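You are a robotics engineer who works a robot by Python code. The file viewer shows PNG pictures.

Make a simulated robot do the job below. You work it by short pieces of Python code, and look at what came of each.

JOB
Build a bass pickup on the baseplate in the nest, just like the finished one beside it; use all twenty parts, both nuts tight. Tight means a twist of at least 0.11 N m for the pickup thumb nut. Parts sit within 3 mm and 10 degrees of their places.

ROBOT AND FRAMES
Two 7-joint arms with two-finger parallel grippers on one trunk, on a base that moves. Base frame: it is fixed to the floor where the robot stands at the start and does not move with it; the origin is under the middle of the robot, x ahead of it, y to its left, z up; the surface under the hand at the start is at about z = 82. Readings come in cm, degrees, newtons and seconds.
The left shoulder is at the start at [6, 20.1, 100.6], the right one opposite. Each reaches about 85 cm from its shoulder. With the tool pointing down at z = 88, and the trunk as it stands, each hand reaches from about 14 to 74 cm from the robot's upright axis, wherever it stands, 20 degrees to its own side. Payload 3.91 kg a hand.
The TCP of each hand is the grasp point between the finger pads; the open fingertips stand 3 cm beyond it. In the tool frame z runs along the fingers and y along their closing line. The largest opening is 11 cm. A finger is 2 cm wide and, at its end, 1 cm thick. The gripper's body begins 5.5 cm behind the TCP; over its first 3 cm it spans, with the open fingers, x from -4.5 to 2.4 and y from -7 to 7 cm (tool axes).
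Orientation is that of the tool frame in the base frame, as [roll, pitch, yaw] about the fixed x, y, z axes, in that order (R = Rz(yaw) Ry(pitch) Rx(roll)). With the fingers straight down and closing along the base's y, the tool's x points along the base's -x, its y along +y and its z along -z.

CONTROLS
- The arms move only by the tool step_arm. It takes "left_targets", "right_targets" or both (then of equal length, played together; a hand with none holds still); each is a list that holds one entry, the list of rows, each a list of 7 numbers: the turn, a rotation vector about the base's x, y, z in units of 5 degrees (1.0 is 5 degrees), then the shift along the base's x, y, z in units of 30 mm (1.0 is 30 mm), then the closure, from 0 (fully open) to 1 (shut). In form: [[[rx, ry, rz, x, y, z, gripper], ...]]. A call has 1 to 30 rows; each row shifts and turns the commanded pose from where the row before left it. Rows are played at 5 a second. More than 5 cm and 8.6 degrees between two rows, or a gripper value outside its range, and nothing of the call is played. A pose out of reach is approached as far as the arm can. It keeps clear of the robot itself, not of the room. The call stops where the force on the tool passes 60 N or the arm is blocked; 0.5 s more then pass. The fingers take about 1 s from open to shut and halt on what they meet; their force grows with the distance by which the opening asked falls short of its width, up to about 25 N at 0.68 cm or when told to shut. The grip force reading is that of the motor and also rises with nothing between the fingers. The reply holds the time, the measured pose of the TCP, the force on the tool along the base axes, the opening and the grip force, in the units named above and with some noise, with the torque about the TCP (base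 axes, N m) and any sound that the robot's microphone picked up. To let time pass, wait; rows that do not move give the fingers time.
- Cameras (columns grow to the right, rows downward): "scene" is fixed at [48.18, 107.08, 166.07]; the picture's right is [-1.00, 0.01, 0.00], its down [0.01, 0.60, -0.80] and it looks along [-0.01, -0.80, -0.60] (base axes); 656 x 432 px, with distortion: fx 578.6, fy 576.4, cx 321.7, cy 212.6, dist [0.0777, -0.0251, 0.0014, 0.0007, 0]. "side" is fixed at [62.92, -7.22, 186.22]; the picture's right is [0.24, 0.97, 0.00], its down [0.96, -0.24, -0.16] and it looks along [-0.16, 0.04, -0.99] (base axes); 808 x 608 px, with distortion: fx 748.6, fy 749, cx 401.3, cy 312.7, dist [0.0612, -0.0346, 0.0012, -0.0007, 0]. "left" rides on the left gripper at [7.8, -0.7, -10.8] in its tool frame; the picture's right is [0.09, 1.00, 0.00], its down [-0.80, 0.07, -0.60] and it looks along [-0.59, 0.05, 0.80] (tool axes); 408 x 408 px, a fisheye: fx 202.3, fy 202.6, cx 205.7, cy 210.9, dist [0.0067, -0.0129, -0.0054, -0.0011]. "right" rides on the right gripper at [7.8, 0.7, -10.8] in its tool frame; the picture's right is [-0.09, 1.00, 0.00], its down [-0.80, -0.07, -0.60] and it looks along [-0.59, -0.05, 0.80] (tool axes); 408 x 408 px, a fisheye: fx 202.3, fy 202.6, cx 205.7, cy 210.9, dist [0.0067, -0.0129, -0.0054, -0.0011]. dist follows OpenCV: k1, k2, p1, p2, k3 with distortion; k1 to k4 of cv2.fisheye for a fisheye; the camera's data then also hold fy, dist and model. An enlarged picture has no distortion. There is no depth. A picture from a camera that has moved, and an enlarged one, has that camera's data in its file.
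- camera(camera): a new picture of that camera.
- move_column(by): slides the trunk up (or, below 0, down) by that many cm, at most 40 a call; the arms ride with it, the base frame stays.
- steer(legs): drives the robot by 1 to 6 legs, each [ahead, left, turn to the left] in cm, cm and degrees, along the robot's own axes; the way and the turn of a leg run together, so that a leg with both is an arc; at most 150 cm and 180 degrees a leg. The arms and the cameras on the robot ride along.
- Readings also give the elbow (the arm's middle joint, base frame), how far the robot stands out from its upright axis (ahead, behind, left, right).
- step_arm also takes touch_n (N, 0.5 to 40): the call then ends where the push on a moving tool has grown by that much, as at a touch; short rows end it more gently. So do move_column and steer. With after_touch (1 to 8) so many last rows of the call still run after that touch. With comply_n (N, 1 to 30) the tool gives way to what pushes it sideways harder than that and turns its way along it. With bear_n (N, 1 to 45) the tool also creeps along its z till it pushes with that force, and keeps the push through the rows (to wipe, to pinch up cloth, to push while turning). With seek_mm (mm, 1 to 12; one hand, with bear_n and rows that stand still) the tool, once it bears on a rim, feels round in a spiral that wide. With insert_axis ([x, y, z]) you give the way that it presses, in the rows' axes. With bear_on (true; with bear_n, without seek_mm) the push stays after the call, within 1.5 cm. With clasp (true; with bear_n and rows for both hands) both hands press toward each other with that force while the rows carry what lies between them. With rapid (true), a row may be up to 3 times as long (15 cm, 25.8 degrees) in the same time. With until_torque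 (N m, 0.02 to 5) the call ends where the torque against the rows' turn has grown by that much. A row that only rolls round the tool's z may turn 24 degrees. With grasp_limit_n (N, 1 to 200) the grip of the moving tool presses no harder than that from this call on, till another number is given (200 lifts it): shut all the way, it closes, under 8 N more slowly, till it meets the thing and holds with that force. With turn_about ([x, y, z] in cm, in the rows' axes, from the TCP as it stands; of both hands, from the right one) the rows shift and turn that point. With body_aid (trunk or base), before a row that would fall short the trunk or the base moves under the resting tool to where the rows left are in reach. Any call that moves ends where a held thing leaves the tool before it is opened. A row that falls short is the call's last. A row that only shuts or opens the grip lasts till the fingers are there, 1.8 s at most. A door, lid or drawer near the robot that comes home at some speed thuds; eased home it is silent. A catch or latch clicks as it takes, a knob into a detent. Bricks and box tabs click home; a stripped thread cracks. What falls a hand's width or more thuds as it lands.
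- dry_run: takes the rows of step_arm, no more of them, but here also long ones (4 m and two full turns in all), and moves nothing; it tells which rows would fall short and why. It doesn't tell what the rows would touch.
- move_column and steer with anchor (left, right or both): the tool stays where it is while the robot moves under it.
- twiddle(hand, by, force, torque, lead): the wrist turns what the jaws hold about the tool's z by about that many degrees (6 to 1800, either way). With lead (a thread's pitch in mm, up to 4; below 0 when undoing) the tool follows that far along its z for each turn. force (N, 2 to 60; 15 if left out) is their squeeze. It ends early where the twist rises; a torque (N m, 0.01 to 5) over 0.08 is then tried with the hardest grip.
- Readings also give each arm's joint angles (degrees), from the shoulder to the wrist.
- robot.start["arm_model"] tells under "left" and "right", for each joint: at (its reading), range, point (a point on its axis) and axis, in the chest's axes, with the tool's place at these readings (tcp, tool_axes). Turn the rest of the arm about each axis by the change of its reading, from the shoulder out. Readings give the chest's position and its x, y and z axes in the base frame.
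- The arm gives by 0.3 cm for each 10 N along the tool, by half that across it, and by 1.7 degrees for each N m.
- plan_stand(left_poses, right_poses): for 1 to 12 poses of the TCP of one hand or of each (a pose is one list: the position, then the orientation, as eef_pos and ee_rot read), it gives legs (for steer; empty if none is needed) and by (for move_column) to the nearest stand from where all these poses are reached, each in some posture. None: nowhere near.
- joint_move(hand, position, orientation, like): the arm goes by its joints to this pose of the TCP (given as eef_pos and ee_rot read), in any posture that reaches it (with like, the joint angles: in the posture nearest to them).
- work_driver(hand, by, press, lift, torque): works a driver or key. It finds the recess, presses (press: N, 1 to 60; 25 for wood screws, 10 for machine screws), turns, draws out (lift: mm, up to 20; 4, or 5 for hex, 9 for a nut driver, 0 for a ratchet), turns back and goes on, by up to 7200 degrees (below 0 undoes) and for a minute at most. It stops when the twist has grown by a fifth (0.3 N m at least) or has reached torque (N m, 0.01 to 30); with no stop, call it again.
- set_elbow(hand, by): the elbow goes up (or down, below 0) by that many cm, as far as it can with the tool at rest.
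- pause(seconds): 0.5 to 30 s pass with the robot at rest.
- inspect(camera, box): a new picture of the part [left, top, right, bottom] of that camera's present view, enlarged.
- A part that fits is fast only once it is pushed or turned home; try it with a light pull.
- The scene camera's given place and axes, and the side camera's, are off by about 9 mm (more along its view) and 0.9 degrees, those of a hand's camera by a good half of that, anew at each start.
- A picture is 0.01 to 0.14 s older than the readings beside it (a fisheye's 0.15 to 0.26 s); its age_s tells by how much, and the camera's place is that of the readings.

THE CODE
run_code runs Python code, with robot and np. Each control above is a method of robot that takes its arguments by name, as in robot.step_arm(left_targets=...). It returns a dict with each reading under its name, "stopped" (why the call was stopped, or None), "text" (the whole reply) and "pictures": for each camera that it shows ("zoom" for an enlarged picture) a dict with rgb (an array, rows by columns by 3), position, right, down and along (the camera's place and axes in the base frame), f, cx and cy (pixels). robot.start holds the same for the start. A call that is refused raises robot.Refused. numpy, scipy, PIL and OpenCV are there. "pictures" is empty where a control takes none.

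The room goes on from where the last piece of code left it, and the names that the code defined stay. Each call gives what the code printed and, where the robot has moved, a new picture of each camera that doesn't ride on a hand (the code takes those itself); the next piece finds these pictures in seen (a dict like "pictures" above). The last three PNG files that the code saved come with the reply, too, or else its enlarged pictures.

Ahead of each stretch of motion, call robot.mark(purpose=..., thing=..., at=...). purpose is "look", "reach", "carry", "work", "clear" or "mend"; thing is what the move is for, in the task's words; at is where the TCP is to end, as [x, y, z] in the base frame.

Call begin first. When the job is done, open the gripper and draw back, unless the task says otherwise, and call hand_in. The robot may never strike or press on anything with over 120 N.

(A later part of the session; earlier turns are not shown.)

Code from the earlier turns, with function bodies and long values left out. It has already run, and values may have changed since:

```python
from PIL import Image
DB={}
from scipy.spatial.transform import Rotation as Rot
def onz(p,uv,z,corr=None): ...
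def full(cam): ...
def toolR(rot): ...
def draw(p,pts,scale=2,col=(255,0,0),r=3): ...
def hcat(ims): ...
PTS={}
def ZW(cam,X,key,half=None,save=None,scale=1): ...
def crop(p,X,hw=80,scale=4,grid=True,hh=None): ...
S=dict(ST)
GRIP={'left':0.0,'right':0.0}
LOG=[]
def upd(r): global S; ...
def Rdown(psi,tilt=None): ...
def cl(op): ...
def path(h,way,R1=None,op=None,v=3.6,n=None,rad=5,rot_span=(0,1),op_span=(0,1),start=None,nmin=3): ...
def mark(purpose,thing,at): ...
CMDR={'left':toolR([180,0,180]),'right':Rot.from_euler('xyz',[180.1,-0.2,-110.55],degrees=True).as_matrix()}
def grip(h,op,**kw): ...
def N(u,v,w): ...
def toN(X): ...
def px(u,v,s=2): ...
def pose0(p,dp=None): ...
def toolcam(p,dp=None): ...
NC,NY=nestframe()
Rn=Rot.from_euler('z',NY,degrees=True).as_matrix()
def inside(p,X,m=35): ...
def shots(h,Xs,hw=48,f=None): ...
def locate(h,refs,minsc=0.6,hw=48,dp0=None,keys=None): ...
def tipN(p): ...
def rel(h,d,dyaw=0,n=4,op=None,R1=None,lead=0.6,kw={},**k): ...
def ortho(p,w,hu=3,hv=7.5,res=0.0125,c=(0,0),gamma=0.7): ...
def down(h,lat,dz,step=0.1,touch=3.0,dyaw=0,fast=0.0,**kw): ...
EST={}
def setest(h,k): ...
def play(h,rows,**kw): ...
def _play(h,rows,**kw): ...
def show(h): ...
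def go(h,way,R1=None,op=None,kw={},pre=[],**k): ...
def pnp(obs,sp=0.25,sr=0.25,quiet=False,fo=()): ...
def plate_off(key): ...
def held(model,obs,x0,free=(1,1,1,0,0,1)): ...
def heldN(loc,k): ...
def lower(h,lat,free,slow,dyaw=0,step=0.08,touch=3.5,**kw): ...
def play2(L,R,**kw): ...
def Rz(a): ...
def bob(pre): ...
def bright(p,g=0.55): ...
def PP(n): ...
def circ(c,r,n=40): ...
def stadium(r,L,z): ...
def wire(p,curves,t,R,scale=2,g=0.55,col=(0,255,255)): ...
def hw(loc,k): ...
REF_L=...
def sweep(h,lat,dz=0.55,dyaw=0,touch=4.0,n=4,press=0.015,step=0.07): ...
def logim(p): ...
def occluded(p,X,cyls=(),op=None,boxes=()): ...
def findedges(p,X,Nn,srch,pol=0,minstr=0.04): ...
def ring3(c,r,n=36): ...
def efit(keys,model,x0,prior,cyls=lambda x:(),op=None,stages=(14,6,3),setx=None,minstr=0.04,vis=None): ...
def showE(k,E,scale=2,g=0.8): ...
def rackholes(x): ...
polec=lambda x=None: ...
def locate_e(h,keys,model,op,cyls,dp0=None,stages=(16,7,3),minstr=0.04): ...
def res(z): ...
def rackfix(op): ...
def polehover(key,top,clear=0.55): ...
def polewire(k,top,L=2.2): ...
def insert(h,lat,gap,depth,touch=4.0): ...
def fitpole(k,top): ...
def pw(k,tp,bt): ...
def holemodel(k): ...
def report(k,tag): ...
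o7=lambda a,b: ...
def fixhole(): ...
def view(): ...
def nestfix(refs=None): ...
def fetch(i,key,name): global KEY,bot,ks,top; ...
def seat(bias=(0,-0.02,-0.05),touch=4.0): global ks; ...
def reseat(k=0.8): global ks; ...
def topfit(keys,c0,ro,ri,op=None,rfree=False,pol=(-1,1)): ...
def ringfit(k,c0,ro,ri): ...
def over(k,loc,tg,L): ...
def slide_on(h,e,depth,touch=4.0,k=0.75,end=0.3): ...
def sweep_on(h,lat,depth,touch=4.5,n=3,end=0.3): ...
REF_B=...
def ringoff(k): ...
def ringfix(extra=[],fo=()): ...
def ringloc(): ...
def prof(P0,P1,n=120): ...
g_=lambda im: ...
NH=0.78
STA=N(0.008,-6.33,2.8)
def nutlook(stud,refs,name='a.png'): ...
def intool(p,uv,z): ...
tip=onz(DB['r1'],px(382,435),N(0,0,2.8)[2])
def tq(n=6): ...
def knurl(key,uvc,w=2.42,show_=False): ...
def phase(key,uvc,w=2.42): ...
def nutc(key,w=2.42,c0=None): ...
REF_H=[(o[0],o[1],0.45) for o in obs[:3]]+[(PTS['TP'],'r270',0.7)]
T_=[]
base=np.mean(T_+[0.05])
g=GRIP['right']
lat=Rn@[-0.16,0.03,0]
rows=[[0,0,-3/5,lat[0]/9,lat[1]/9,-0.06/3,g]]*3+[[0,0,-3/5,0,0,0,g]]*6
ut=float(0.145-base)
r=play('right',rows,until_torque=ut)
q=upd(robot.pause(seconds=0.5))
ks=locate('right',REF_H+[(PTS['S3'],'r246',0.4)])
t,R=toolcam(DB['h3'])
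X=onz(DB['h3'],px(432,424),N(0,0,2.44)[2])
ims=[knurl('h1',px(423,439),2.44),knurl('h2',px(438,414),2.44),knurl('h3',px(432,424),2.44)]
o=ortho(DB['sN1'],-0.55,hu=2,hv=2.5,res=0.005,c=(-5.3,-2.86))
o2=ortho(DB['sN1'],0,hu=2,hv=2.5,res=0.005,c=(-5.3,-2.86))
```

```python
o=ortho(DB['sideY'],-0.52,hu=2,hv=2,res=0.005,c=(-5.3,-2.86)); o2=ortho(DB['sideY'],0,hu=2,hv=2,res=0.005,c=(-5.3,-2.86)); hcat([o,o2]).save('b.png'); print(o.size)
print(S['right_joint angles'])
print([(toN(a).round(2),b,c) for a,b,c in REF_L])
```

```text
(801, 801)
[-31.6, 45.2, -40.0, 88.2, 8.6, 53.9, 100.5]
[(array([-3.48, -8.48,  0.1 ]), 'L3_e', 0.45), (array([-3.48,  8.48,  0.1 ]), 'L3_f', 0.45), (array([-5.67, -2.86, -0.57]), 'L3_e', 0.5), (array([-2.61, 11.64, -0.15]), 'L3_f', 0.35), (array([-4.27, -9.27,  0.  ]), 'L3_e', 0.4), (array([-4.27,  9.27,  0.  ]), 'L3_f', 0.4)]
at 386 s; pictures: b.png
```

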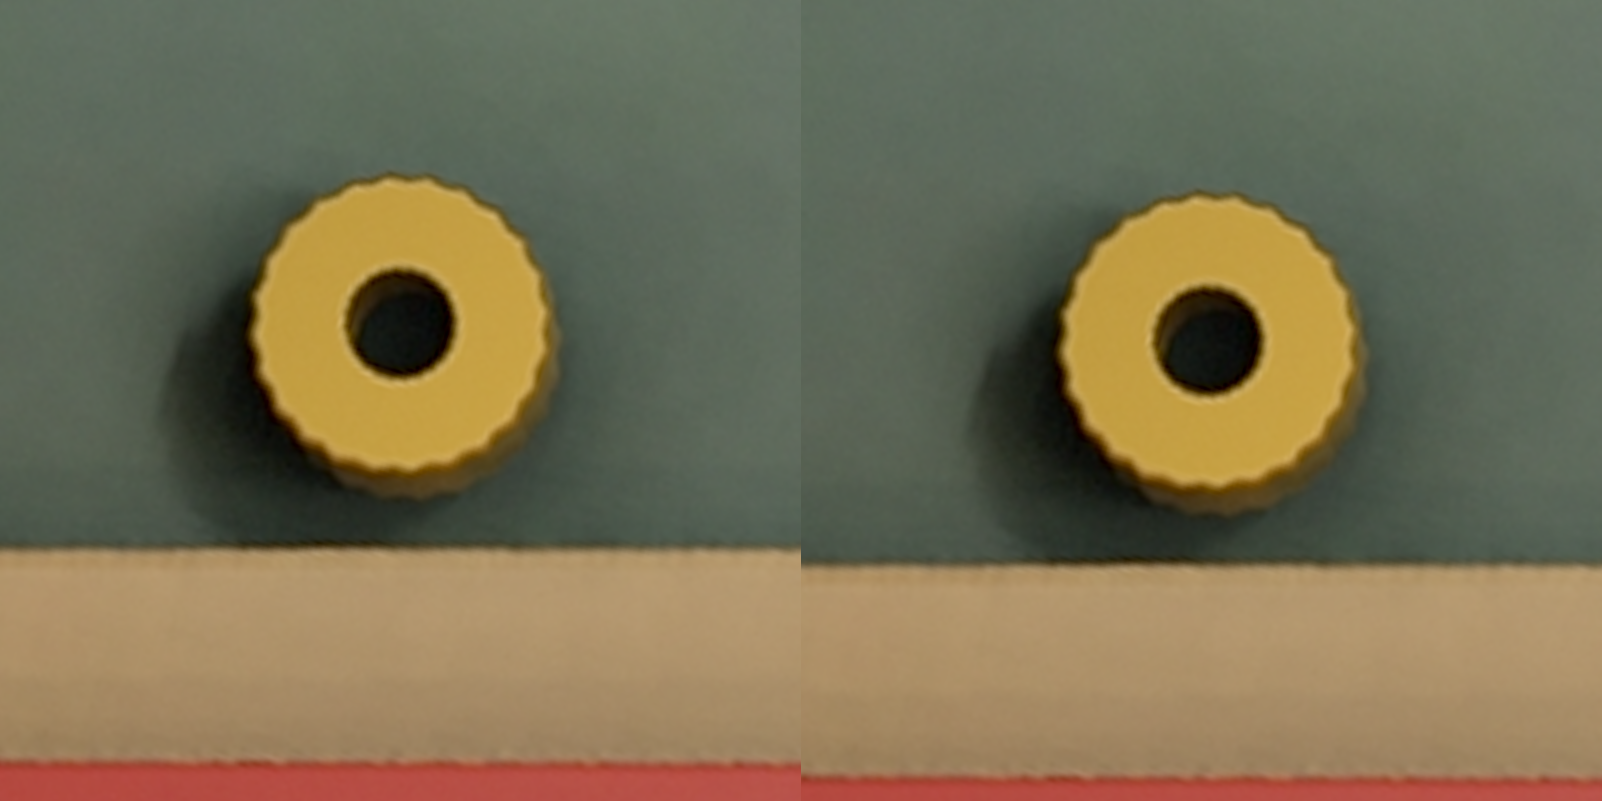

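```python
setest('right','h3'); CMDR['right']=toolR(S['right_ee_rot']) if False else Rot.from_euler('xyz',S['right_ee_rot'],degrees=True).as_matrix()
e=toN(EST['right']); print(e)
tg=N(-5.72,-2.86,0.3+3)
mark('reach','thumb nut',N(-5.7,-2.86,2.0))
rows=path('right',[N(e[0],e[1],e[2]+2.0),N(-5.72,-2.86,7.0),tg],Rdown(180+NY),2.6,start=(EST['right'],CMDR['right']),rad=1.6,rot_span=(0.12,0.85),op_span=(0.25,0.6))
rows+=[[0,0,0,0,0,0,rows[-1][6]]]
r=play('right',rows)
f=full('right'); pose0(f)
k2=shots('right',[PTS['N1'],PTS['S1'],PTS['S2'],PTS['S3'],PTS['K1']],hw=40,f=f)
ims=[draw(DB[k],[PTS[n] for n in('S2','S4','N1','S1','S3','K1')],scale=2) for k in k2]
print(k2); hcat(ims[:2]).save('a.png'); hcat(ims[2:4]).save('b.png')
ZW('scene',PTS['N1'],'sc1'); hcat([draw(f,[PTS['N1']],scale=2),crop(DB['sc1'],PTS['N1']+[0,0,1],68,6)]).save('c.png')
```

```text
[ 0.27865378 -6.43304454  5.45451258]
right t 390.9 pos [46.23, -14.98, 86.55] rot [-179.9, -0.3, -176.4] F [0.0, -0.5, 0.1] Tq [-0.04, 0.01, -0.02] open 2.63 gf 0.1 |  []
['r283', 'r284', 'r285', 'r286', 'r287']
crop origin 260 131 scale 6
at 391 s; pictures: scene, side, a.png, b.png, c.png
```

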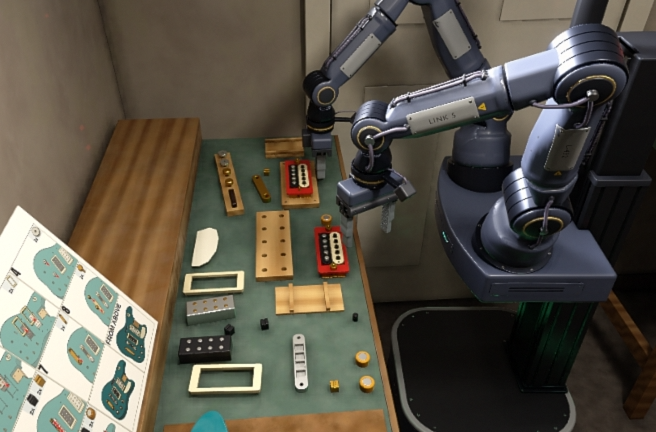

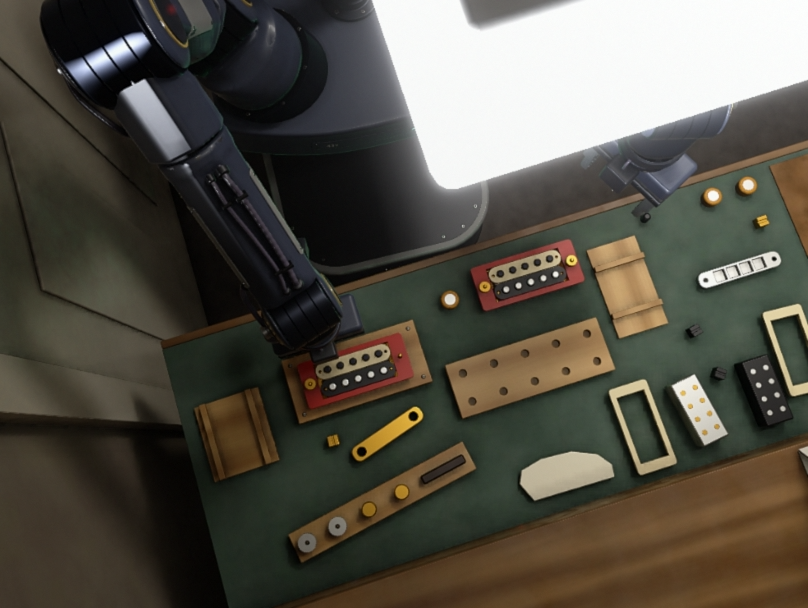

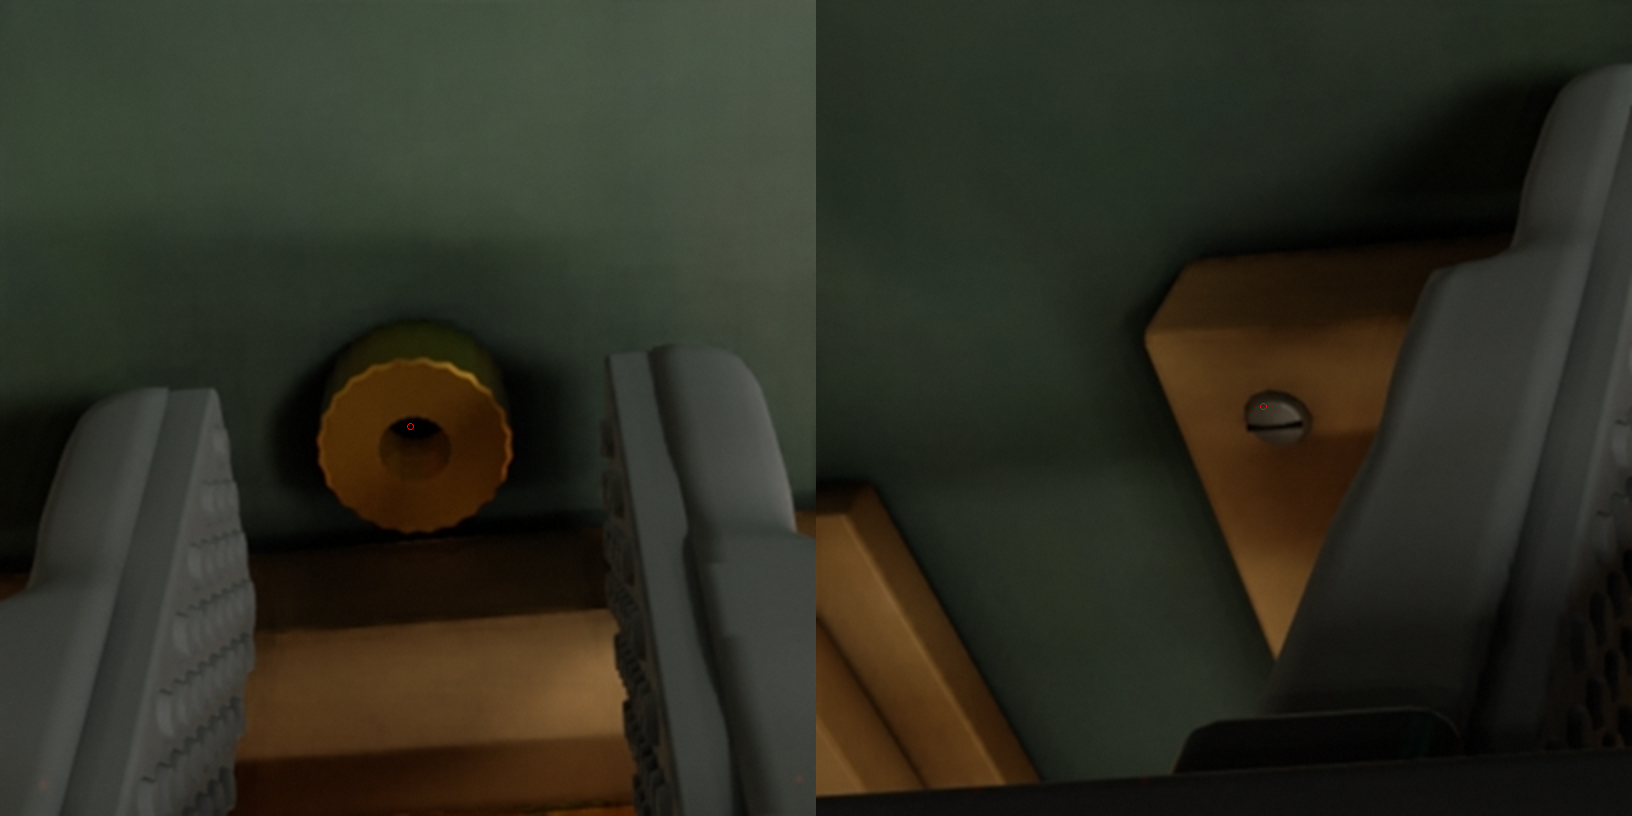

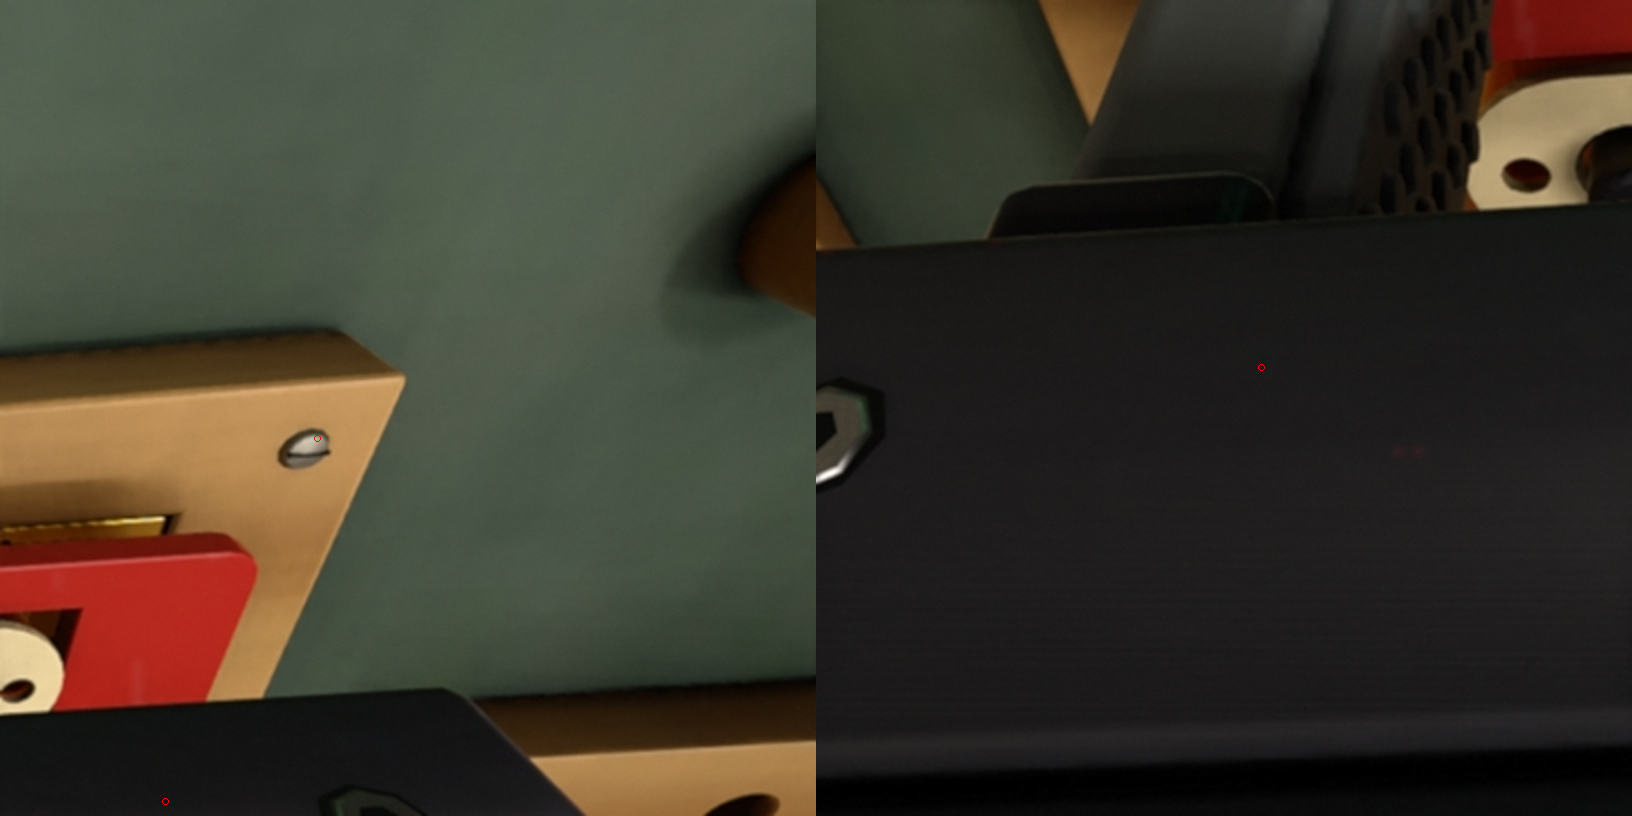

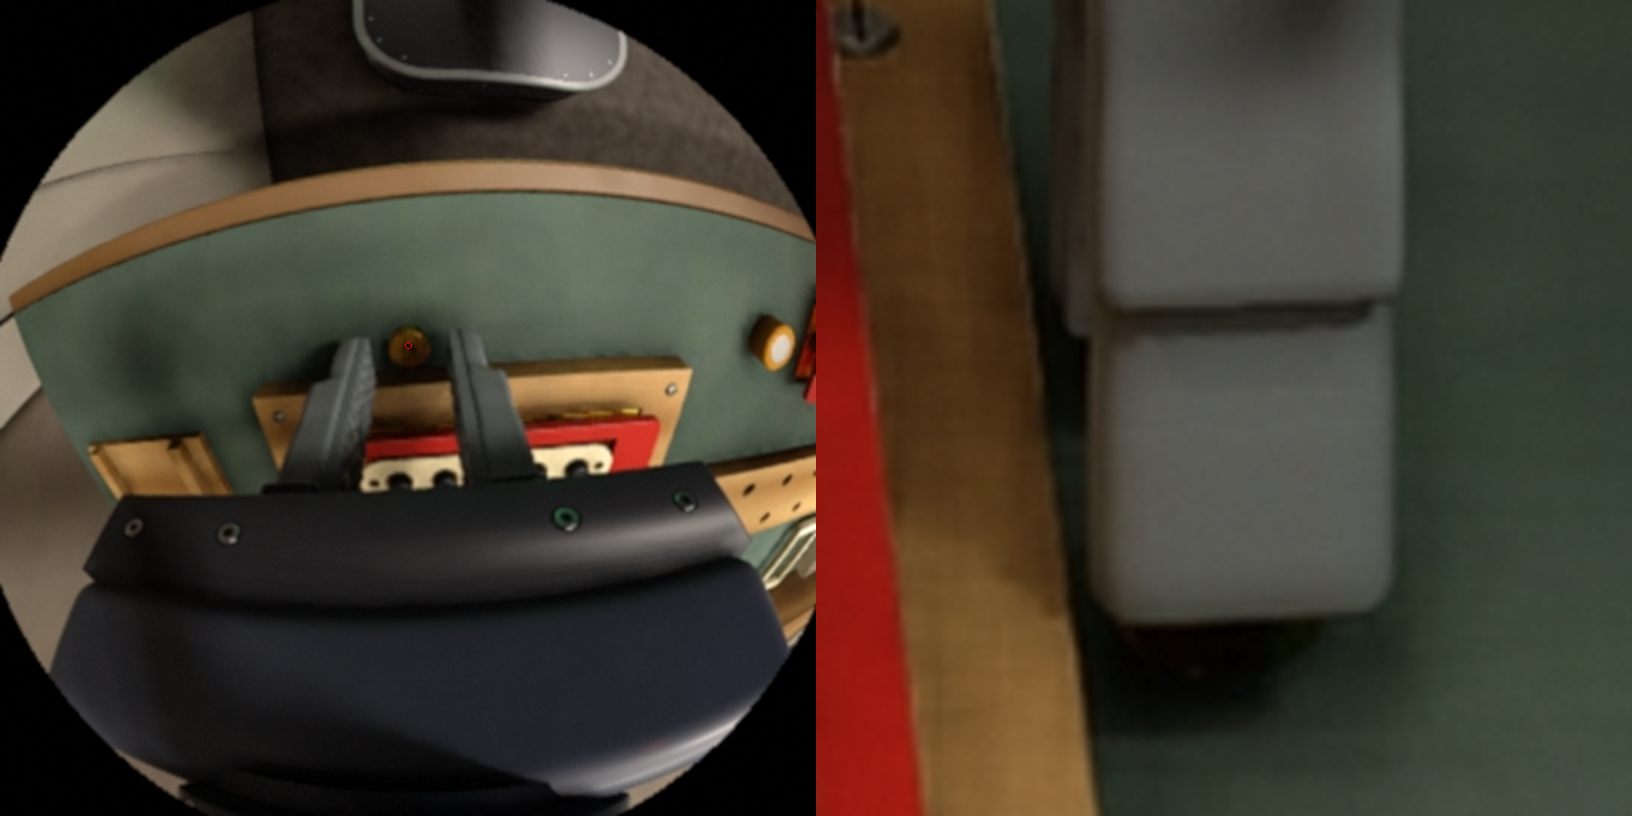

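```python
obs=[(PTS['N1'],'r283',px(415,448)),(PTS['S1'],'r284',px(1278-816,418)),(PTS['S2'],'r285',px(304,448))]
pnp(obs); print(tipN(DB['r283']))
t,R=toolcam(DB['r283']); X=onz(DB['r283'],px(415,448),N(0,0,-0.53)[2]); print('nut in tool',(X-t)@R,toN(X))
wire(DB['sc1'],[[[a,2.35,3],[a,2.35,1.2]] for a in(-1,1)]+[[[-1,2.35,3],[1,2.35,3]]],t,R,scale=6,g=0.8).crop((260*6,131*6,396*6,267*6)).save('a.png')
REF_N1=[(o[0],o[1],0.45) for o in obs[1:]]+[(N(-4.27,-9.27,0),'r284',0.4),(N(-4.27,9.27,0),'r285',0.4)]
```

```text
pnp n 3 err [0.5 0.4 0.3] dp [-0.03 -0.01 -0.03] [-0.26 -0.01  0.17]
(array([-5.7227238 , -2.78005133,  0.30923497]), array([ 1.79947336e+02,  2.90442592e-02, -1.76376027e+02]))
nut in tool [-0.03823529 -0.07471193  3.83918614] [-5.68427922 -2.8541045  -0.53      ]
at 391 s; pictures: a.png
```

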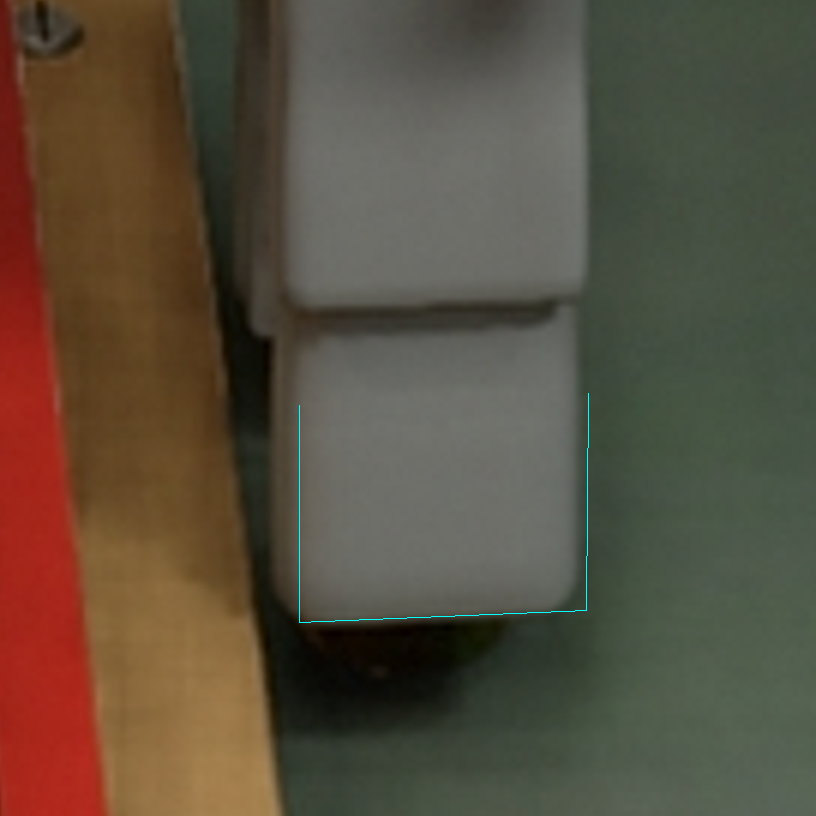

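```python
setest('right','r283'); g=GRIP['right']; lat=Rn@[-0.03,-0.06,0]
rows=[[0,0,0,lat[0]/6,lat[1]/6,-0.2/3,g]]*2+[[0,0,0,0,0,-0.26/3,g]]*3+[[0,0,0,0,0,-0.14/3,g]]
r=play('right',rows,touch_n=3)
if not r['stopped']:
    r=grip('right',0,grasp_limit_n=15)
ks=locate('right',REF_N1); ZW('right',PTS['N1'],'n1'); print(tipN(DB['n1'])); ZW('scene',PTS['N1'],'sc1')
t,R=toolcam(DB['n1'])
hcat([draw(bright(DB['n1'],0.7),[PTS['N1']],scale=2),wire(DB['sc1'],[[[a,1.74,3],[a,1.74,1.2]] for a in(-1,1)]+[[[-1,1.74,3],[1,1.74,3]]],t,R,scale=6,g=0.8).crop((260*6,141*6,396*6,277*6))]).save('a.png')
```

```text
right t 392.6 pos [46.1, -15.19, 85.29] rot [179.9, -0.2, -176.5] F [0.1, 0.4, -0.3] Tq [0.0, -0.04, 0.0] open 2.63 gf 0.1 |  []
right t 393.8 pos [46.14, -15.19, 85.34] rot [179.9, -0.1, -176.5] F [0.01, -0.12, 0.31] Tq [-0.03, 0.0, 0.02] open 1.37 gf 14.0 |  []
pnp n 4 err [0.3 0.2 0.3 0.1] dp [0.03 0.02 0.01] [-0.19 -0.    0.11]
scores [0.96, 0.97, 0.97, 0.98]
(array([-5.86762682, -2.86092054, -1.02391174]), array([-1.79969212e+02,  1.11016245e-01, -1.76447953e+02]))
at 394 s; pictures: scene, side, a.png
```

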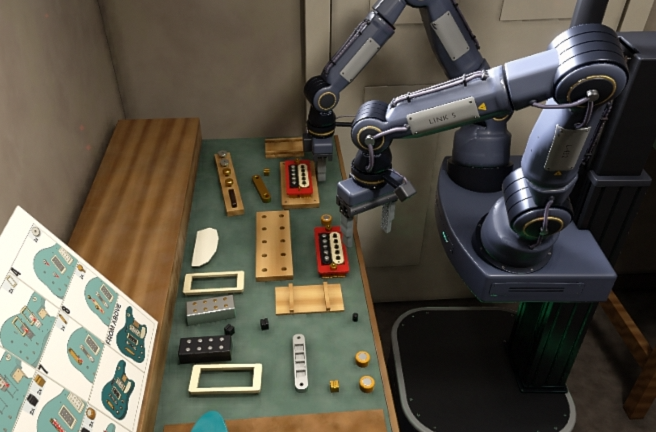

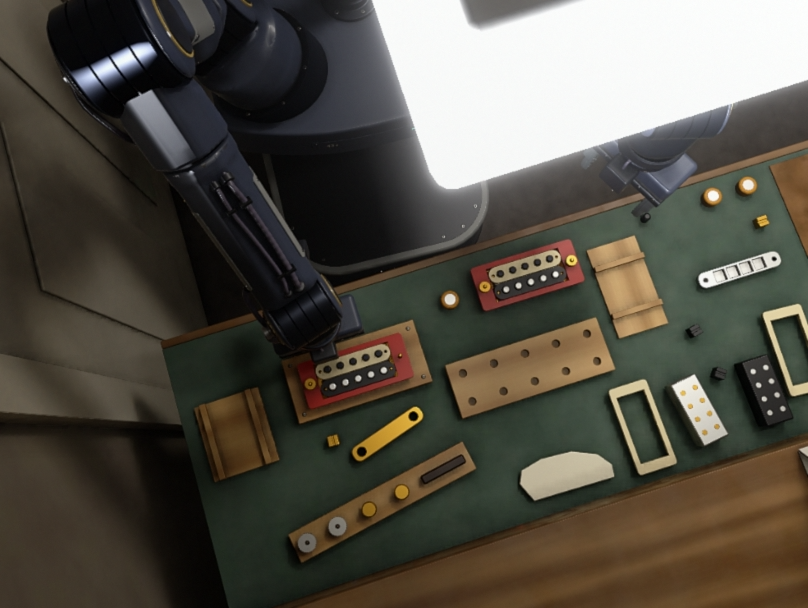

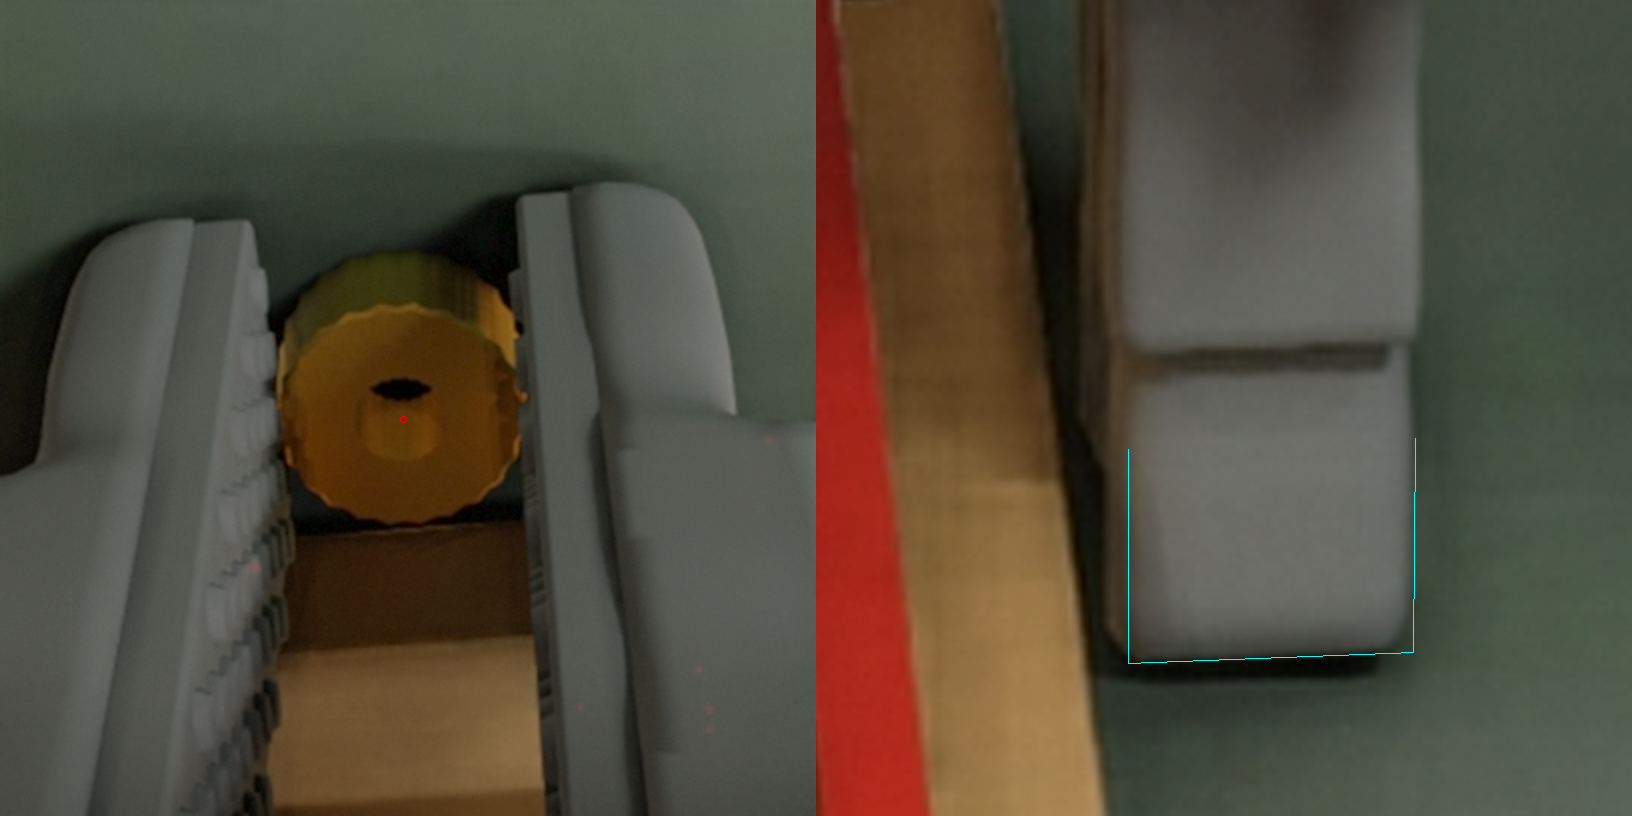

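```python
X=onz(DB['n1'],px(401,419),N(0,0,-0.52)[2]); NT=(X-t)@R; print('nut in tool',NT)
ZW('side',NC,'sideZ'); po=plate_off('sideZ'); print(po)
STB=PTS['stB']+Rn@[po[1,0],po[1,1],0]; STB[2]=N(0,0,2.8)[2]
setest('right','n1'); e=EST['right']; R1=Rdown(270+NY)
tg=STB+[0,0,0.45]-R1@(NT+[0,0,NH]); print(toN(tg))
mark('carry','thumb nut',tg)
rows=path('right',[e+[0,0,5.6],tg+[0,0,1.3],tg],R1,start=(e,CMDR['right']),rad=2.0,v=3.0,rot_span=(0.2,0.85))
rows+=[[0,0,0,0,0,0,rows[-1][6]]]
r=play('right',rows)
REF_B2=[REF_B[i] for i in (0,1,3,4)]+[(PTS['TP'],'S_base',0.75)]
e=nutlook(STB,REF_B2)
```

```text
nut in tool [-0.1634593  -0.00920573  2.4964089 ]
[[ 0.045 -0.017  0.912]
 [ 0.036 -0.     0.948]
 [ 0.027 -0.027  0.435]
 [ 0.037 -0.021  0.69 ]
 [-0.036 -0.001  0.558]
 [ 0.021 -0.002  0.766]]
[0.01306394 6.12548634 6.5264089 ]
right t 398.5 pos [51.42, -5.8, 89.9] rot [179.9, -0.2, -86.5] F [-0.2, 0.1, 0.3] Tq [0.0, 0.02, 0.02] open 1.36 gf 13.6 |  []
pnp n 4 err [0.  0.4 0.1 0.4] dp [ 0.01  0.1  -0.09] [-0.14 -0.16  0.07]
scores [0.99, 0.77, 0, 0.99, 0.79]
over [ 0.099 -0.055  0.514] (array([0.11158435, 6.07052666, 3.59037674]), array([ 1.79932563e+02,  4.55274442e-02, -8.65480854e+01]))
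origin 261 138
at 399 s; pictures: scene, side, a.png
```

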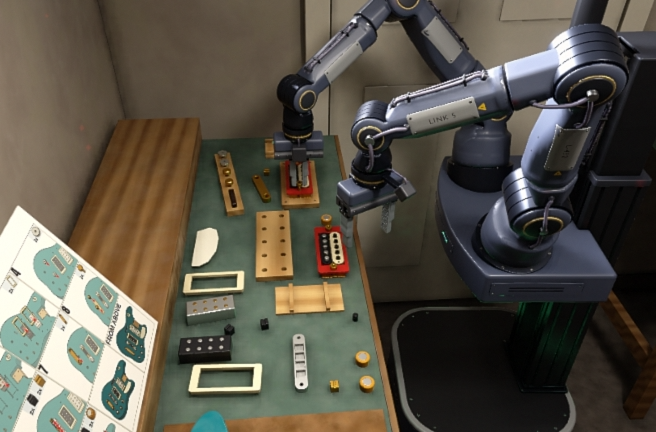

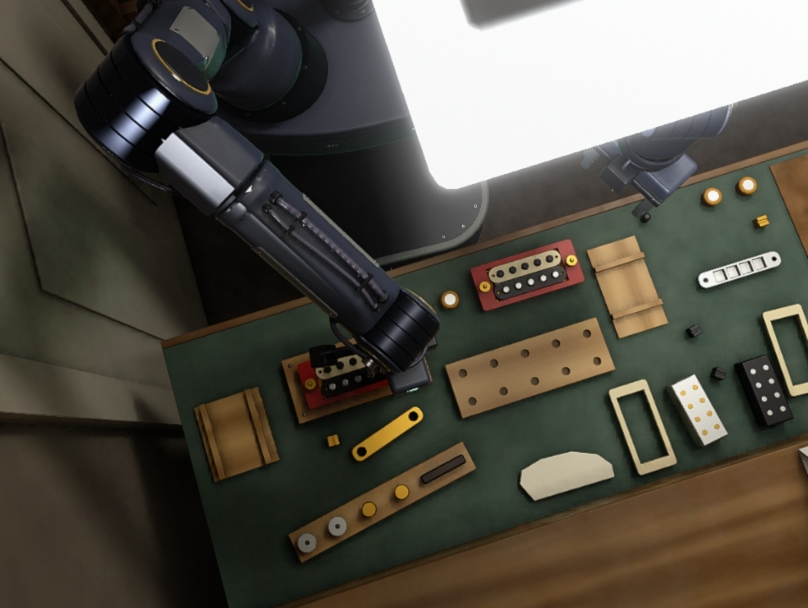

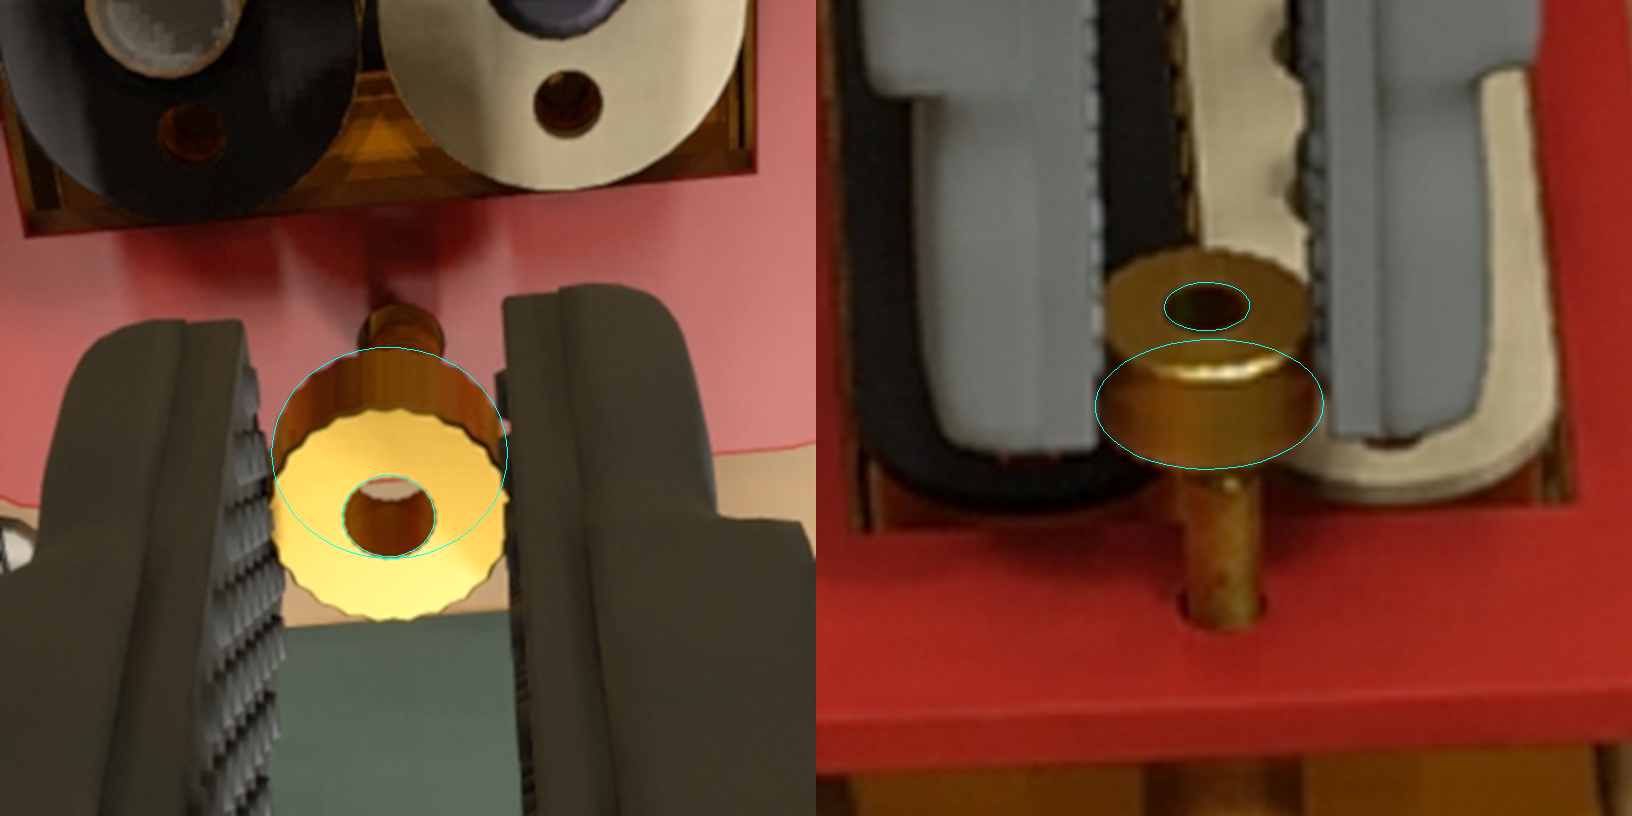

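```python
setest('right','r1'); g=GRIP['right']; lat=Rn@[-0.8*e[0],-0.8*e[1],0]
rows=[[0,0,0,lat[0]/6,lat[1]/6,-0.17/3,g]]*2+[[0,0,0,0,0,0,g]]*2
r=play('right',rows)
e=nutlook(STB,REF_B2)
```

```text
right t 399.4 pos [51.34, -5.7, 89.46] rot [-180.0, -0.2, -86.5] F [-0.1, -0.23, -0.28] Tq [0.01, 0.0, 0.0] open 1.36 gf 14.0 |  []
pnp n 4 err [0.  0.4 0.1 0.3] dp [ 0.01  0.03 -0.01] [-0.11 -0.06 -0.05]
scores [0.98, 0.72, 0.27, 0.99, 0.77]
over [0.03  0.051 0.051] (array([0.04254875, 6.17662769, 3.12716173]), array([ 1.79940025e+02,  5.71772387e-02, -8.65537602e+01]))
origin 261 138
at 399 s; pictures: scene, side, a.png
```

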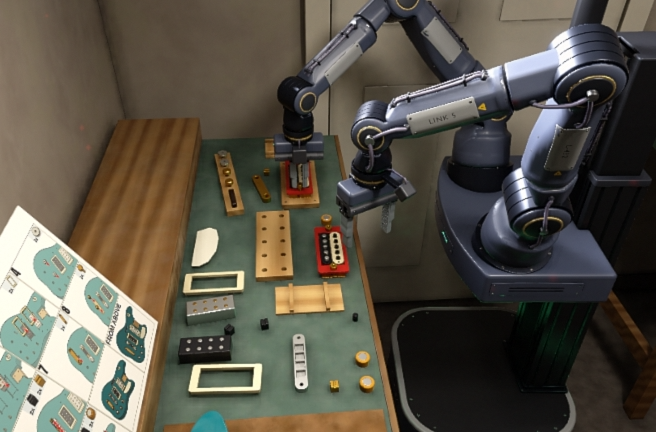

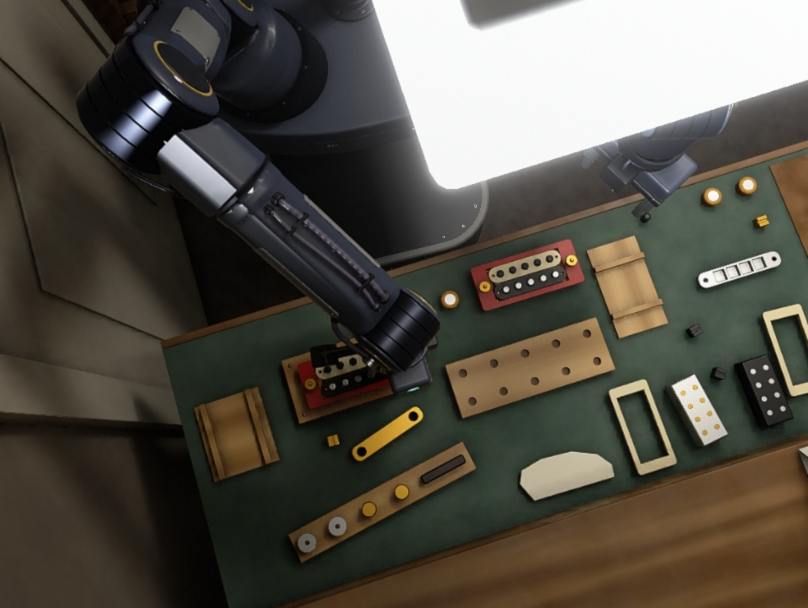

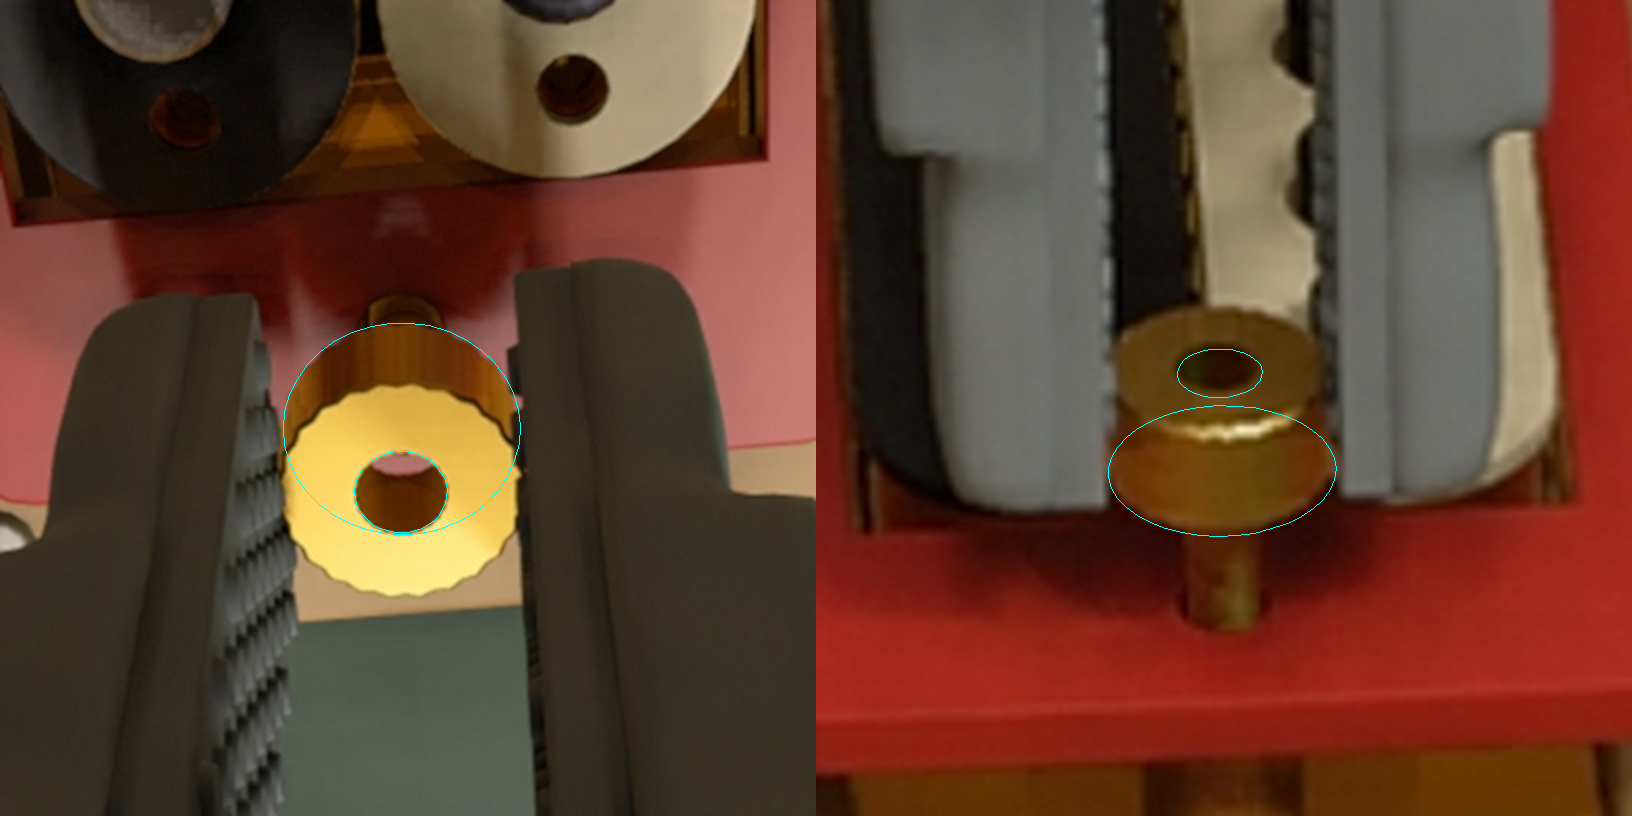

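```python
lat=Rn@[-0.015,-0.015,0]
rows=[[0,0,0,lat[0]/3,lat[1]/3,-0.07/3,g]]+[[0,0,0,0,0,-0.09/3,g]]*11
r=play('right',rows,touch_n=3.0)
e=nutlook(STB,REF_B2)
```

```text
right t 402.0 pos [51.34, -5.83, 88.52] rot [179.9, -0.2, -86.5] F [1.2, 1.9, -1.6] Tq [0.04, -0.01, 0.0] open 1.36 gf 14.3 | stopped in row 10 (right hand): the force on the tool changed by as much as []
pnp n 3 err [0.1 0.1 0.1] dp [-0.05  0.11 -0.15] [-0.1  -0.27 -0.  ]
scores [0.94, 0, 0.31, 0.99, 0.74]
over [-0.028 -0.01  -0.831] (array([-0.015664  ,  6.11513014,  2.24471807]), array([ 1.79912810e+02,  1.06700181e-01, -8.65373618e+01]))
origin 261 138
at 402 s; pictures: scene, side, a.png
```

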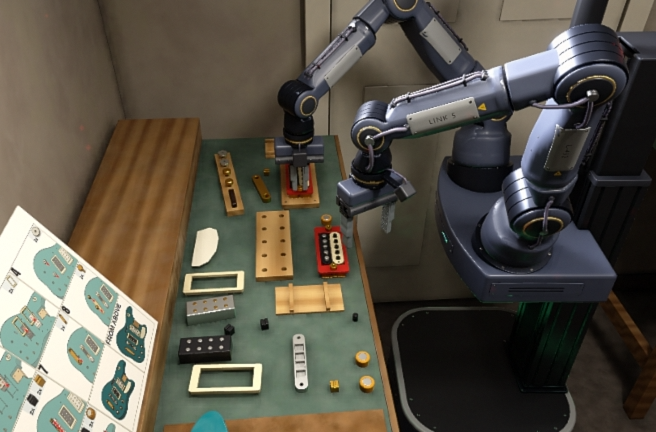

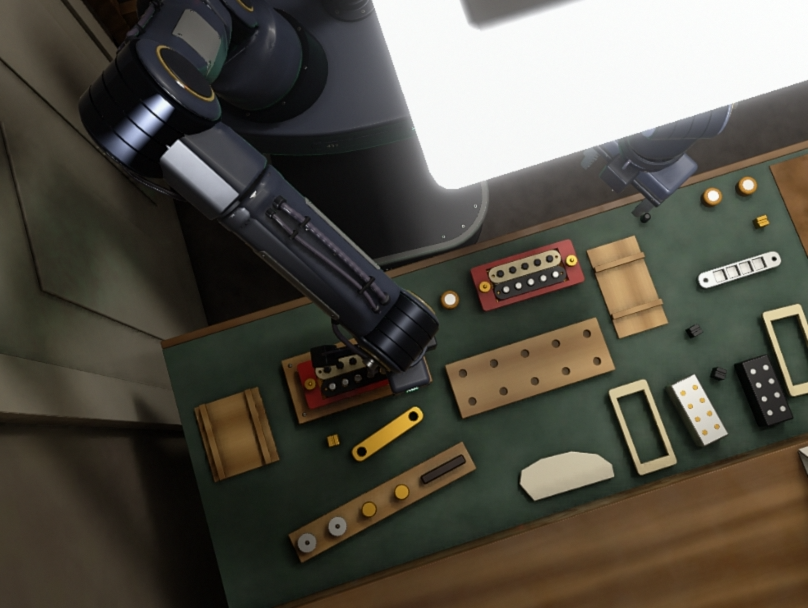

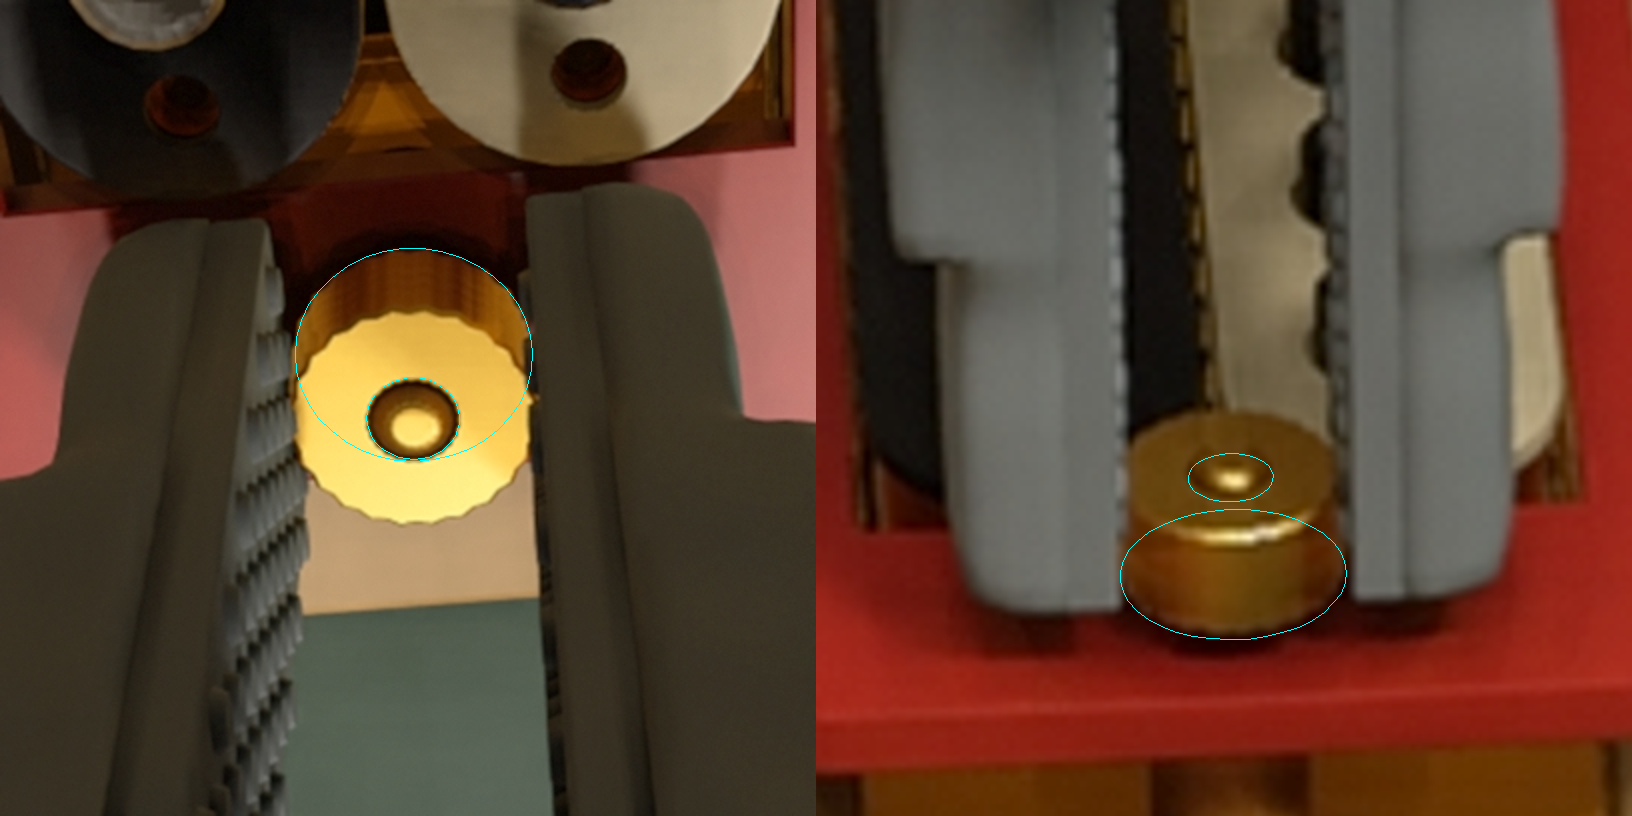

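```python
setest('right','r1')
d=Rn@[0.03,0.17,-0.04]
mark('work','thumb nut',EST['right']+d+[0,0,-0.2])
r=play('right',[[0,0,0,0,0,0,cl(2.28)],[0,0,0,*(d/3),cl(2.28)],[0,0,0,0,0,0,cl(2.28)]],grasp_limit_n=200)
ZW('right',STB,'r1'); ks=locate('right',REF_B2); print(tipN(DB['r1']))
ZW('scene',STB,'sc1')
hcat([draw(DB['r1'],[],scale=2),crop(DB['sc1'],STB+[0,0,0.5],68,6)]).save('a.png')
```

```text
right t 403.0 pos [51.33, -5.77, 88.53] rot [179.8, -0.2, -86.5] F [-0.1, 0.8, 0.0] Tq [0.01, 0.04, -0.02] open 2.31 gf 0.1 |  []
pnp n 1 err [0.] dp [-0.05  0.01 -0.02] [-0.   -0.18 -0.07]
scores [0, 0, 0.07, 0.55, 0.71]
(array([0.05716558, 6.18759617, 2.03933562]), array([ 1.79864875e+02,  4.27116770e-03, -8.63782507e+01]))
crop origin 261 138 scale 6
at 403 s; pictures: scene, side, a.png
```

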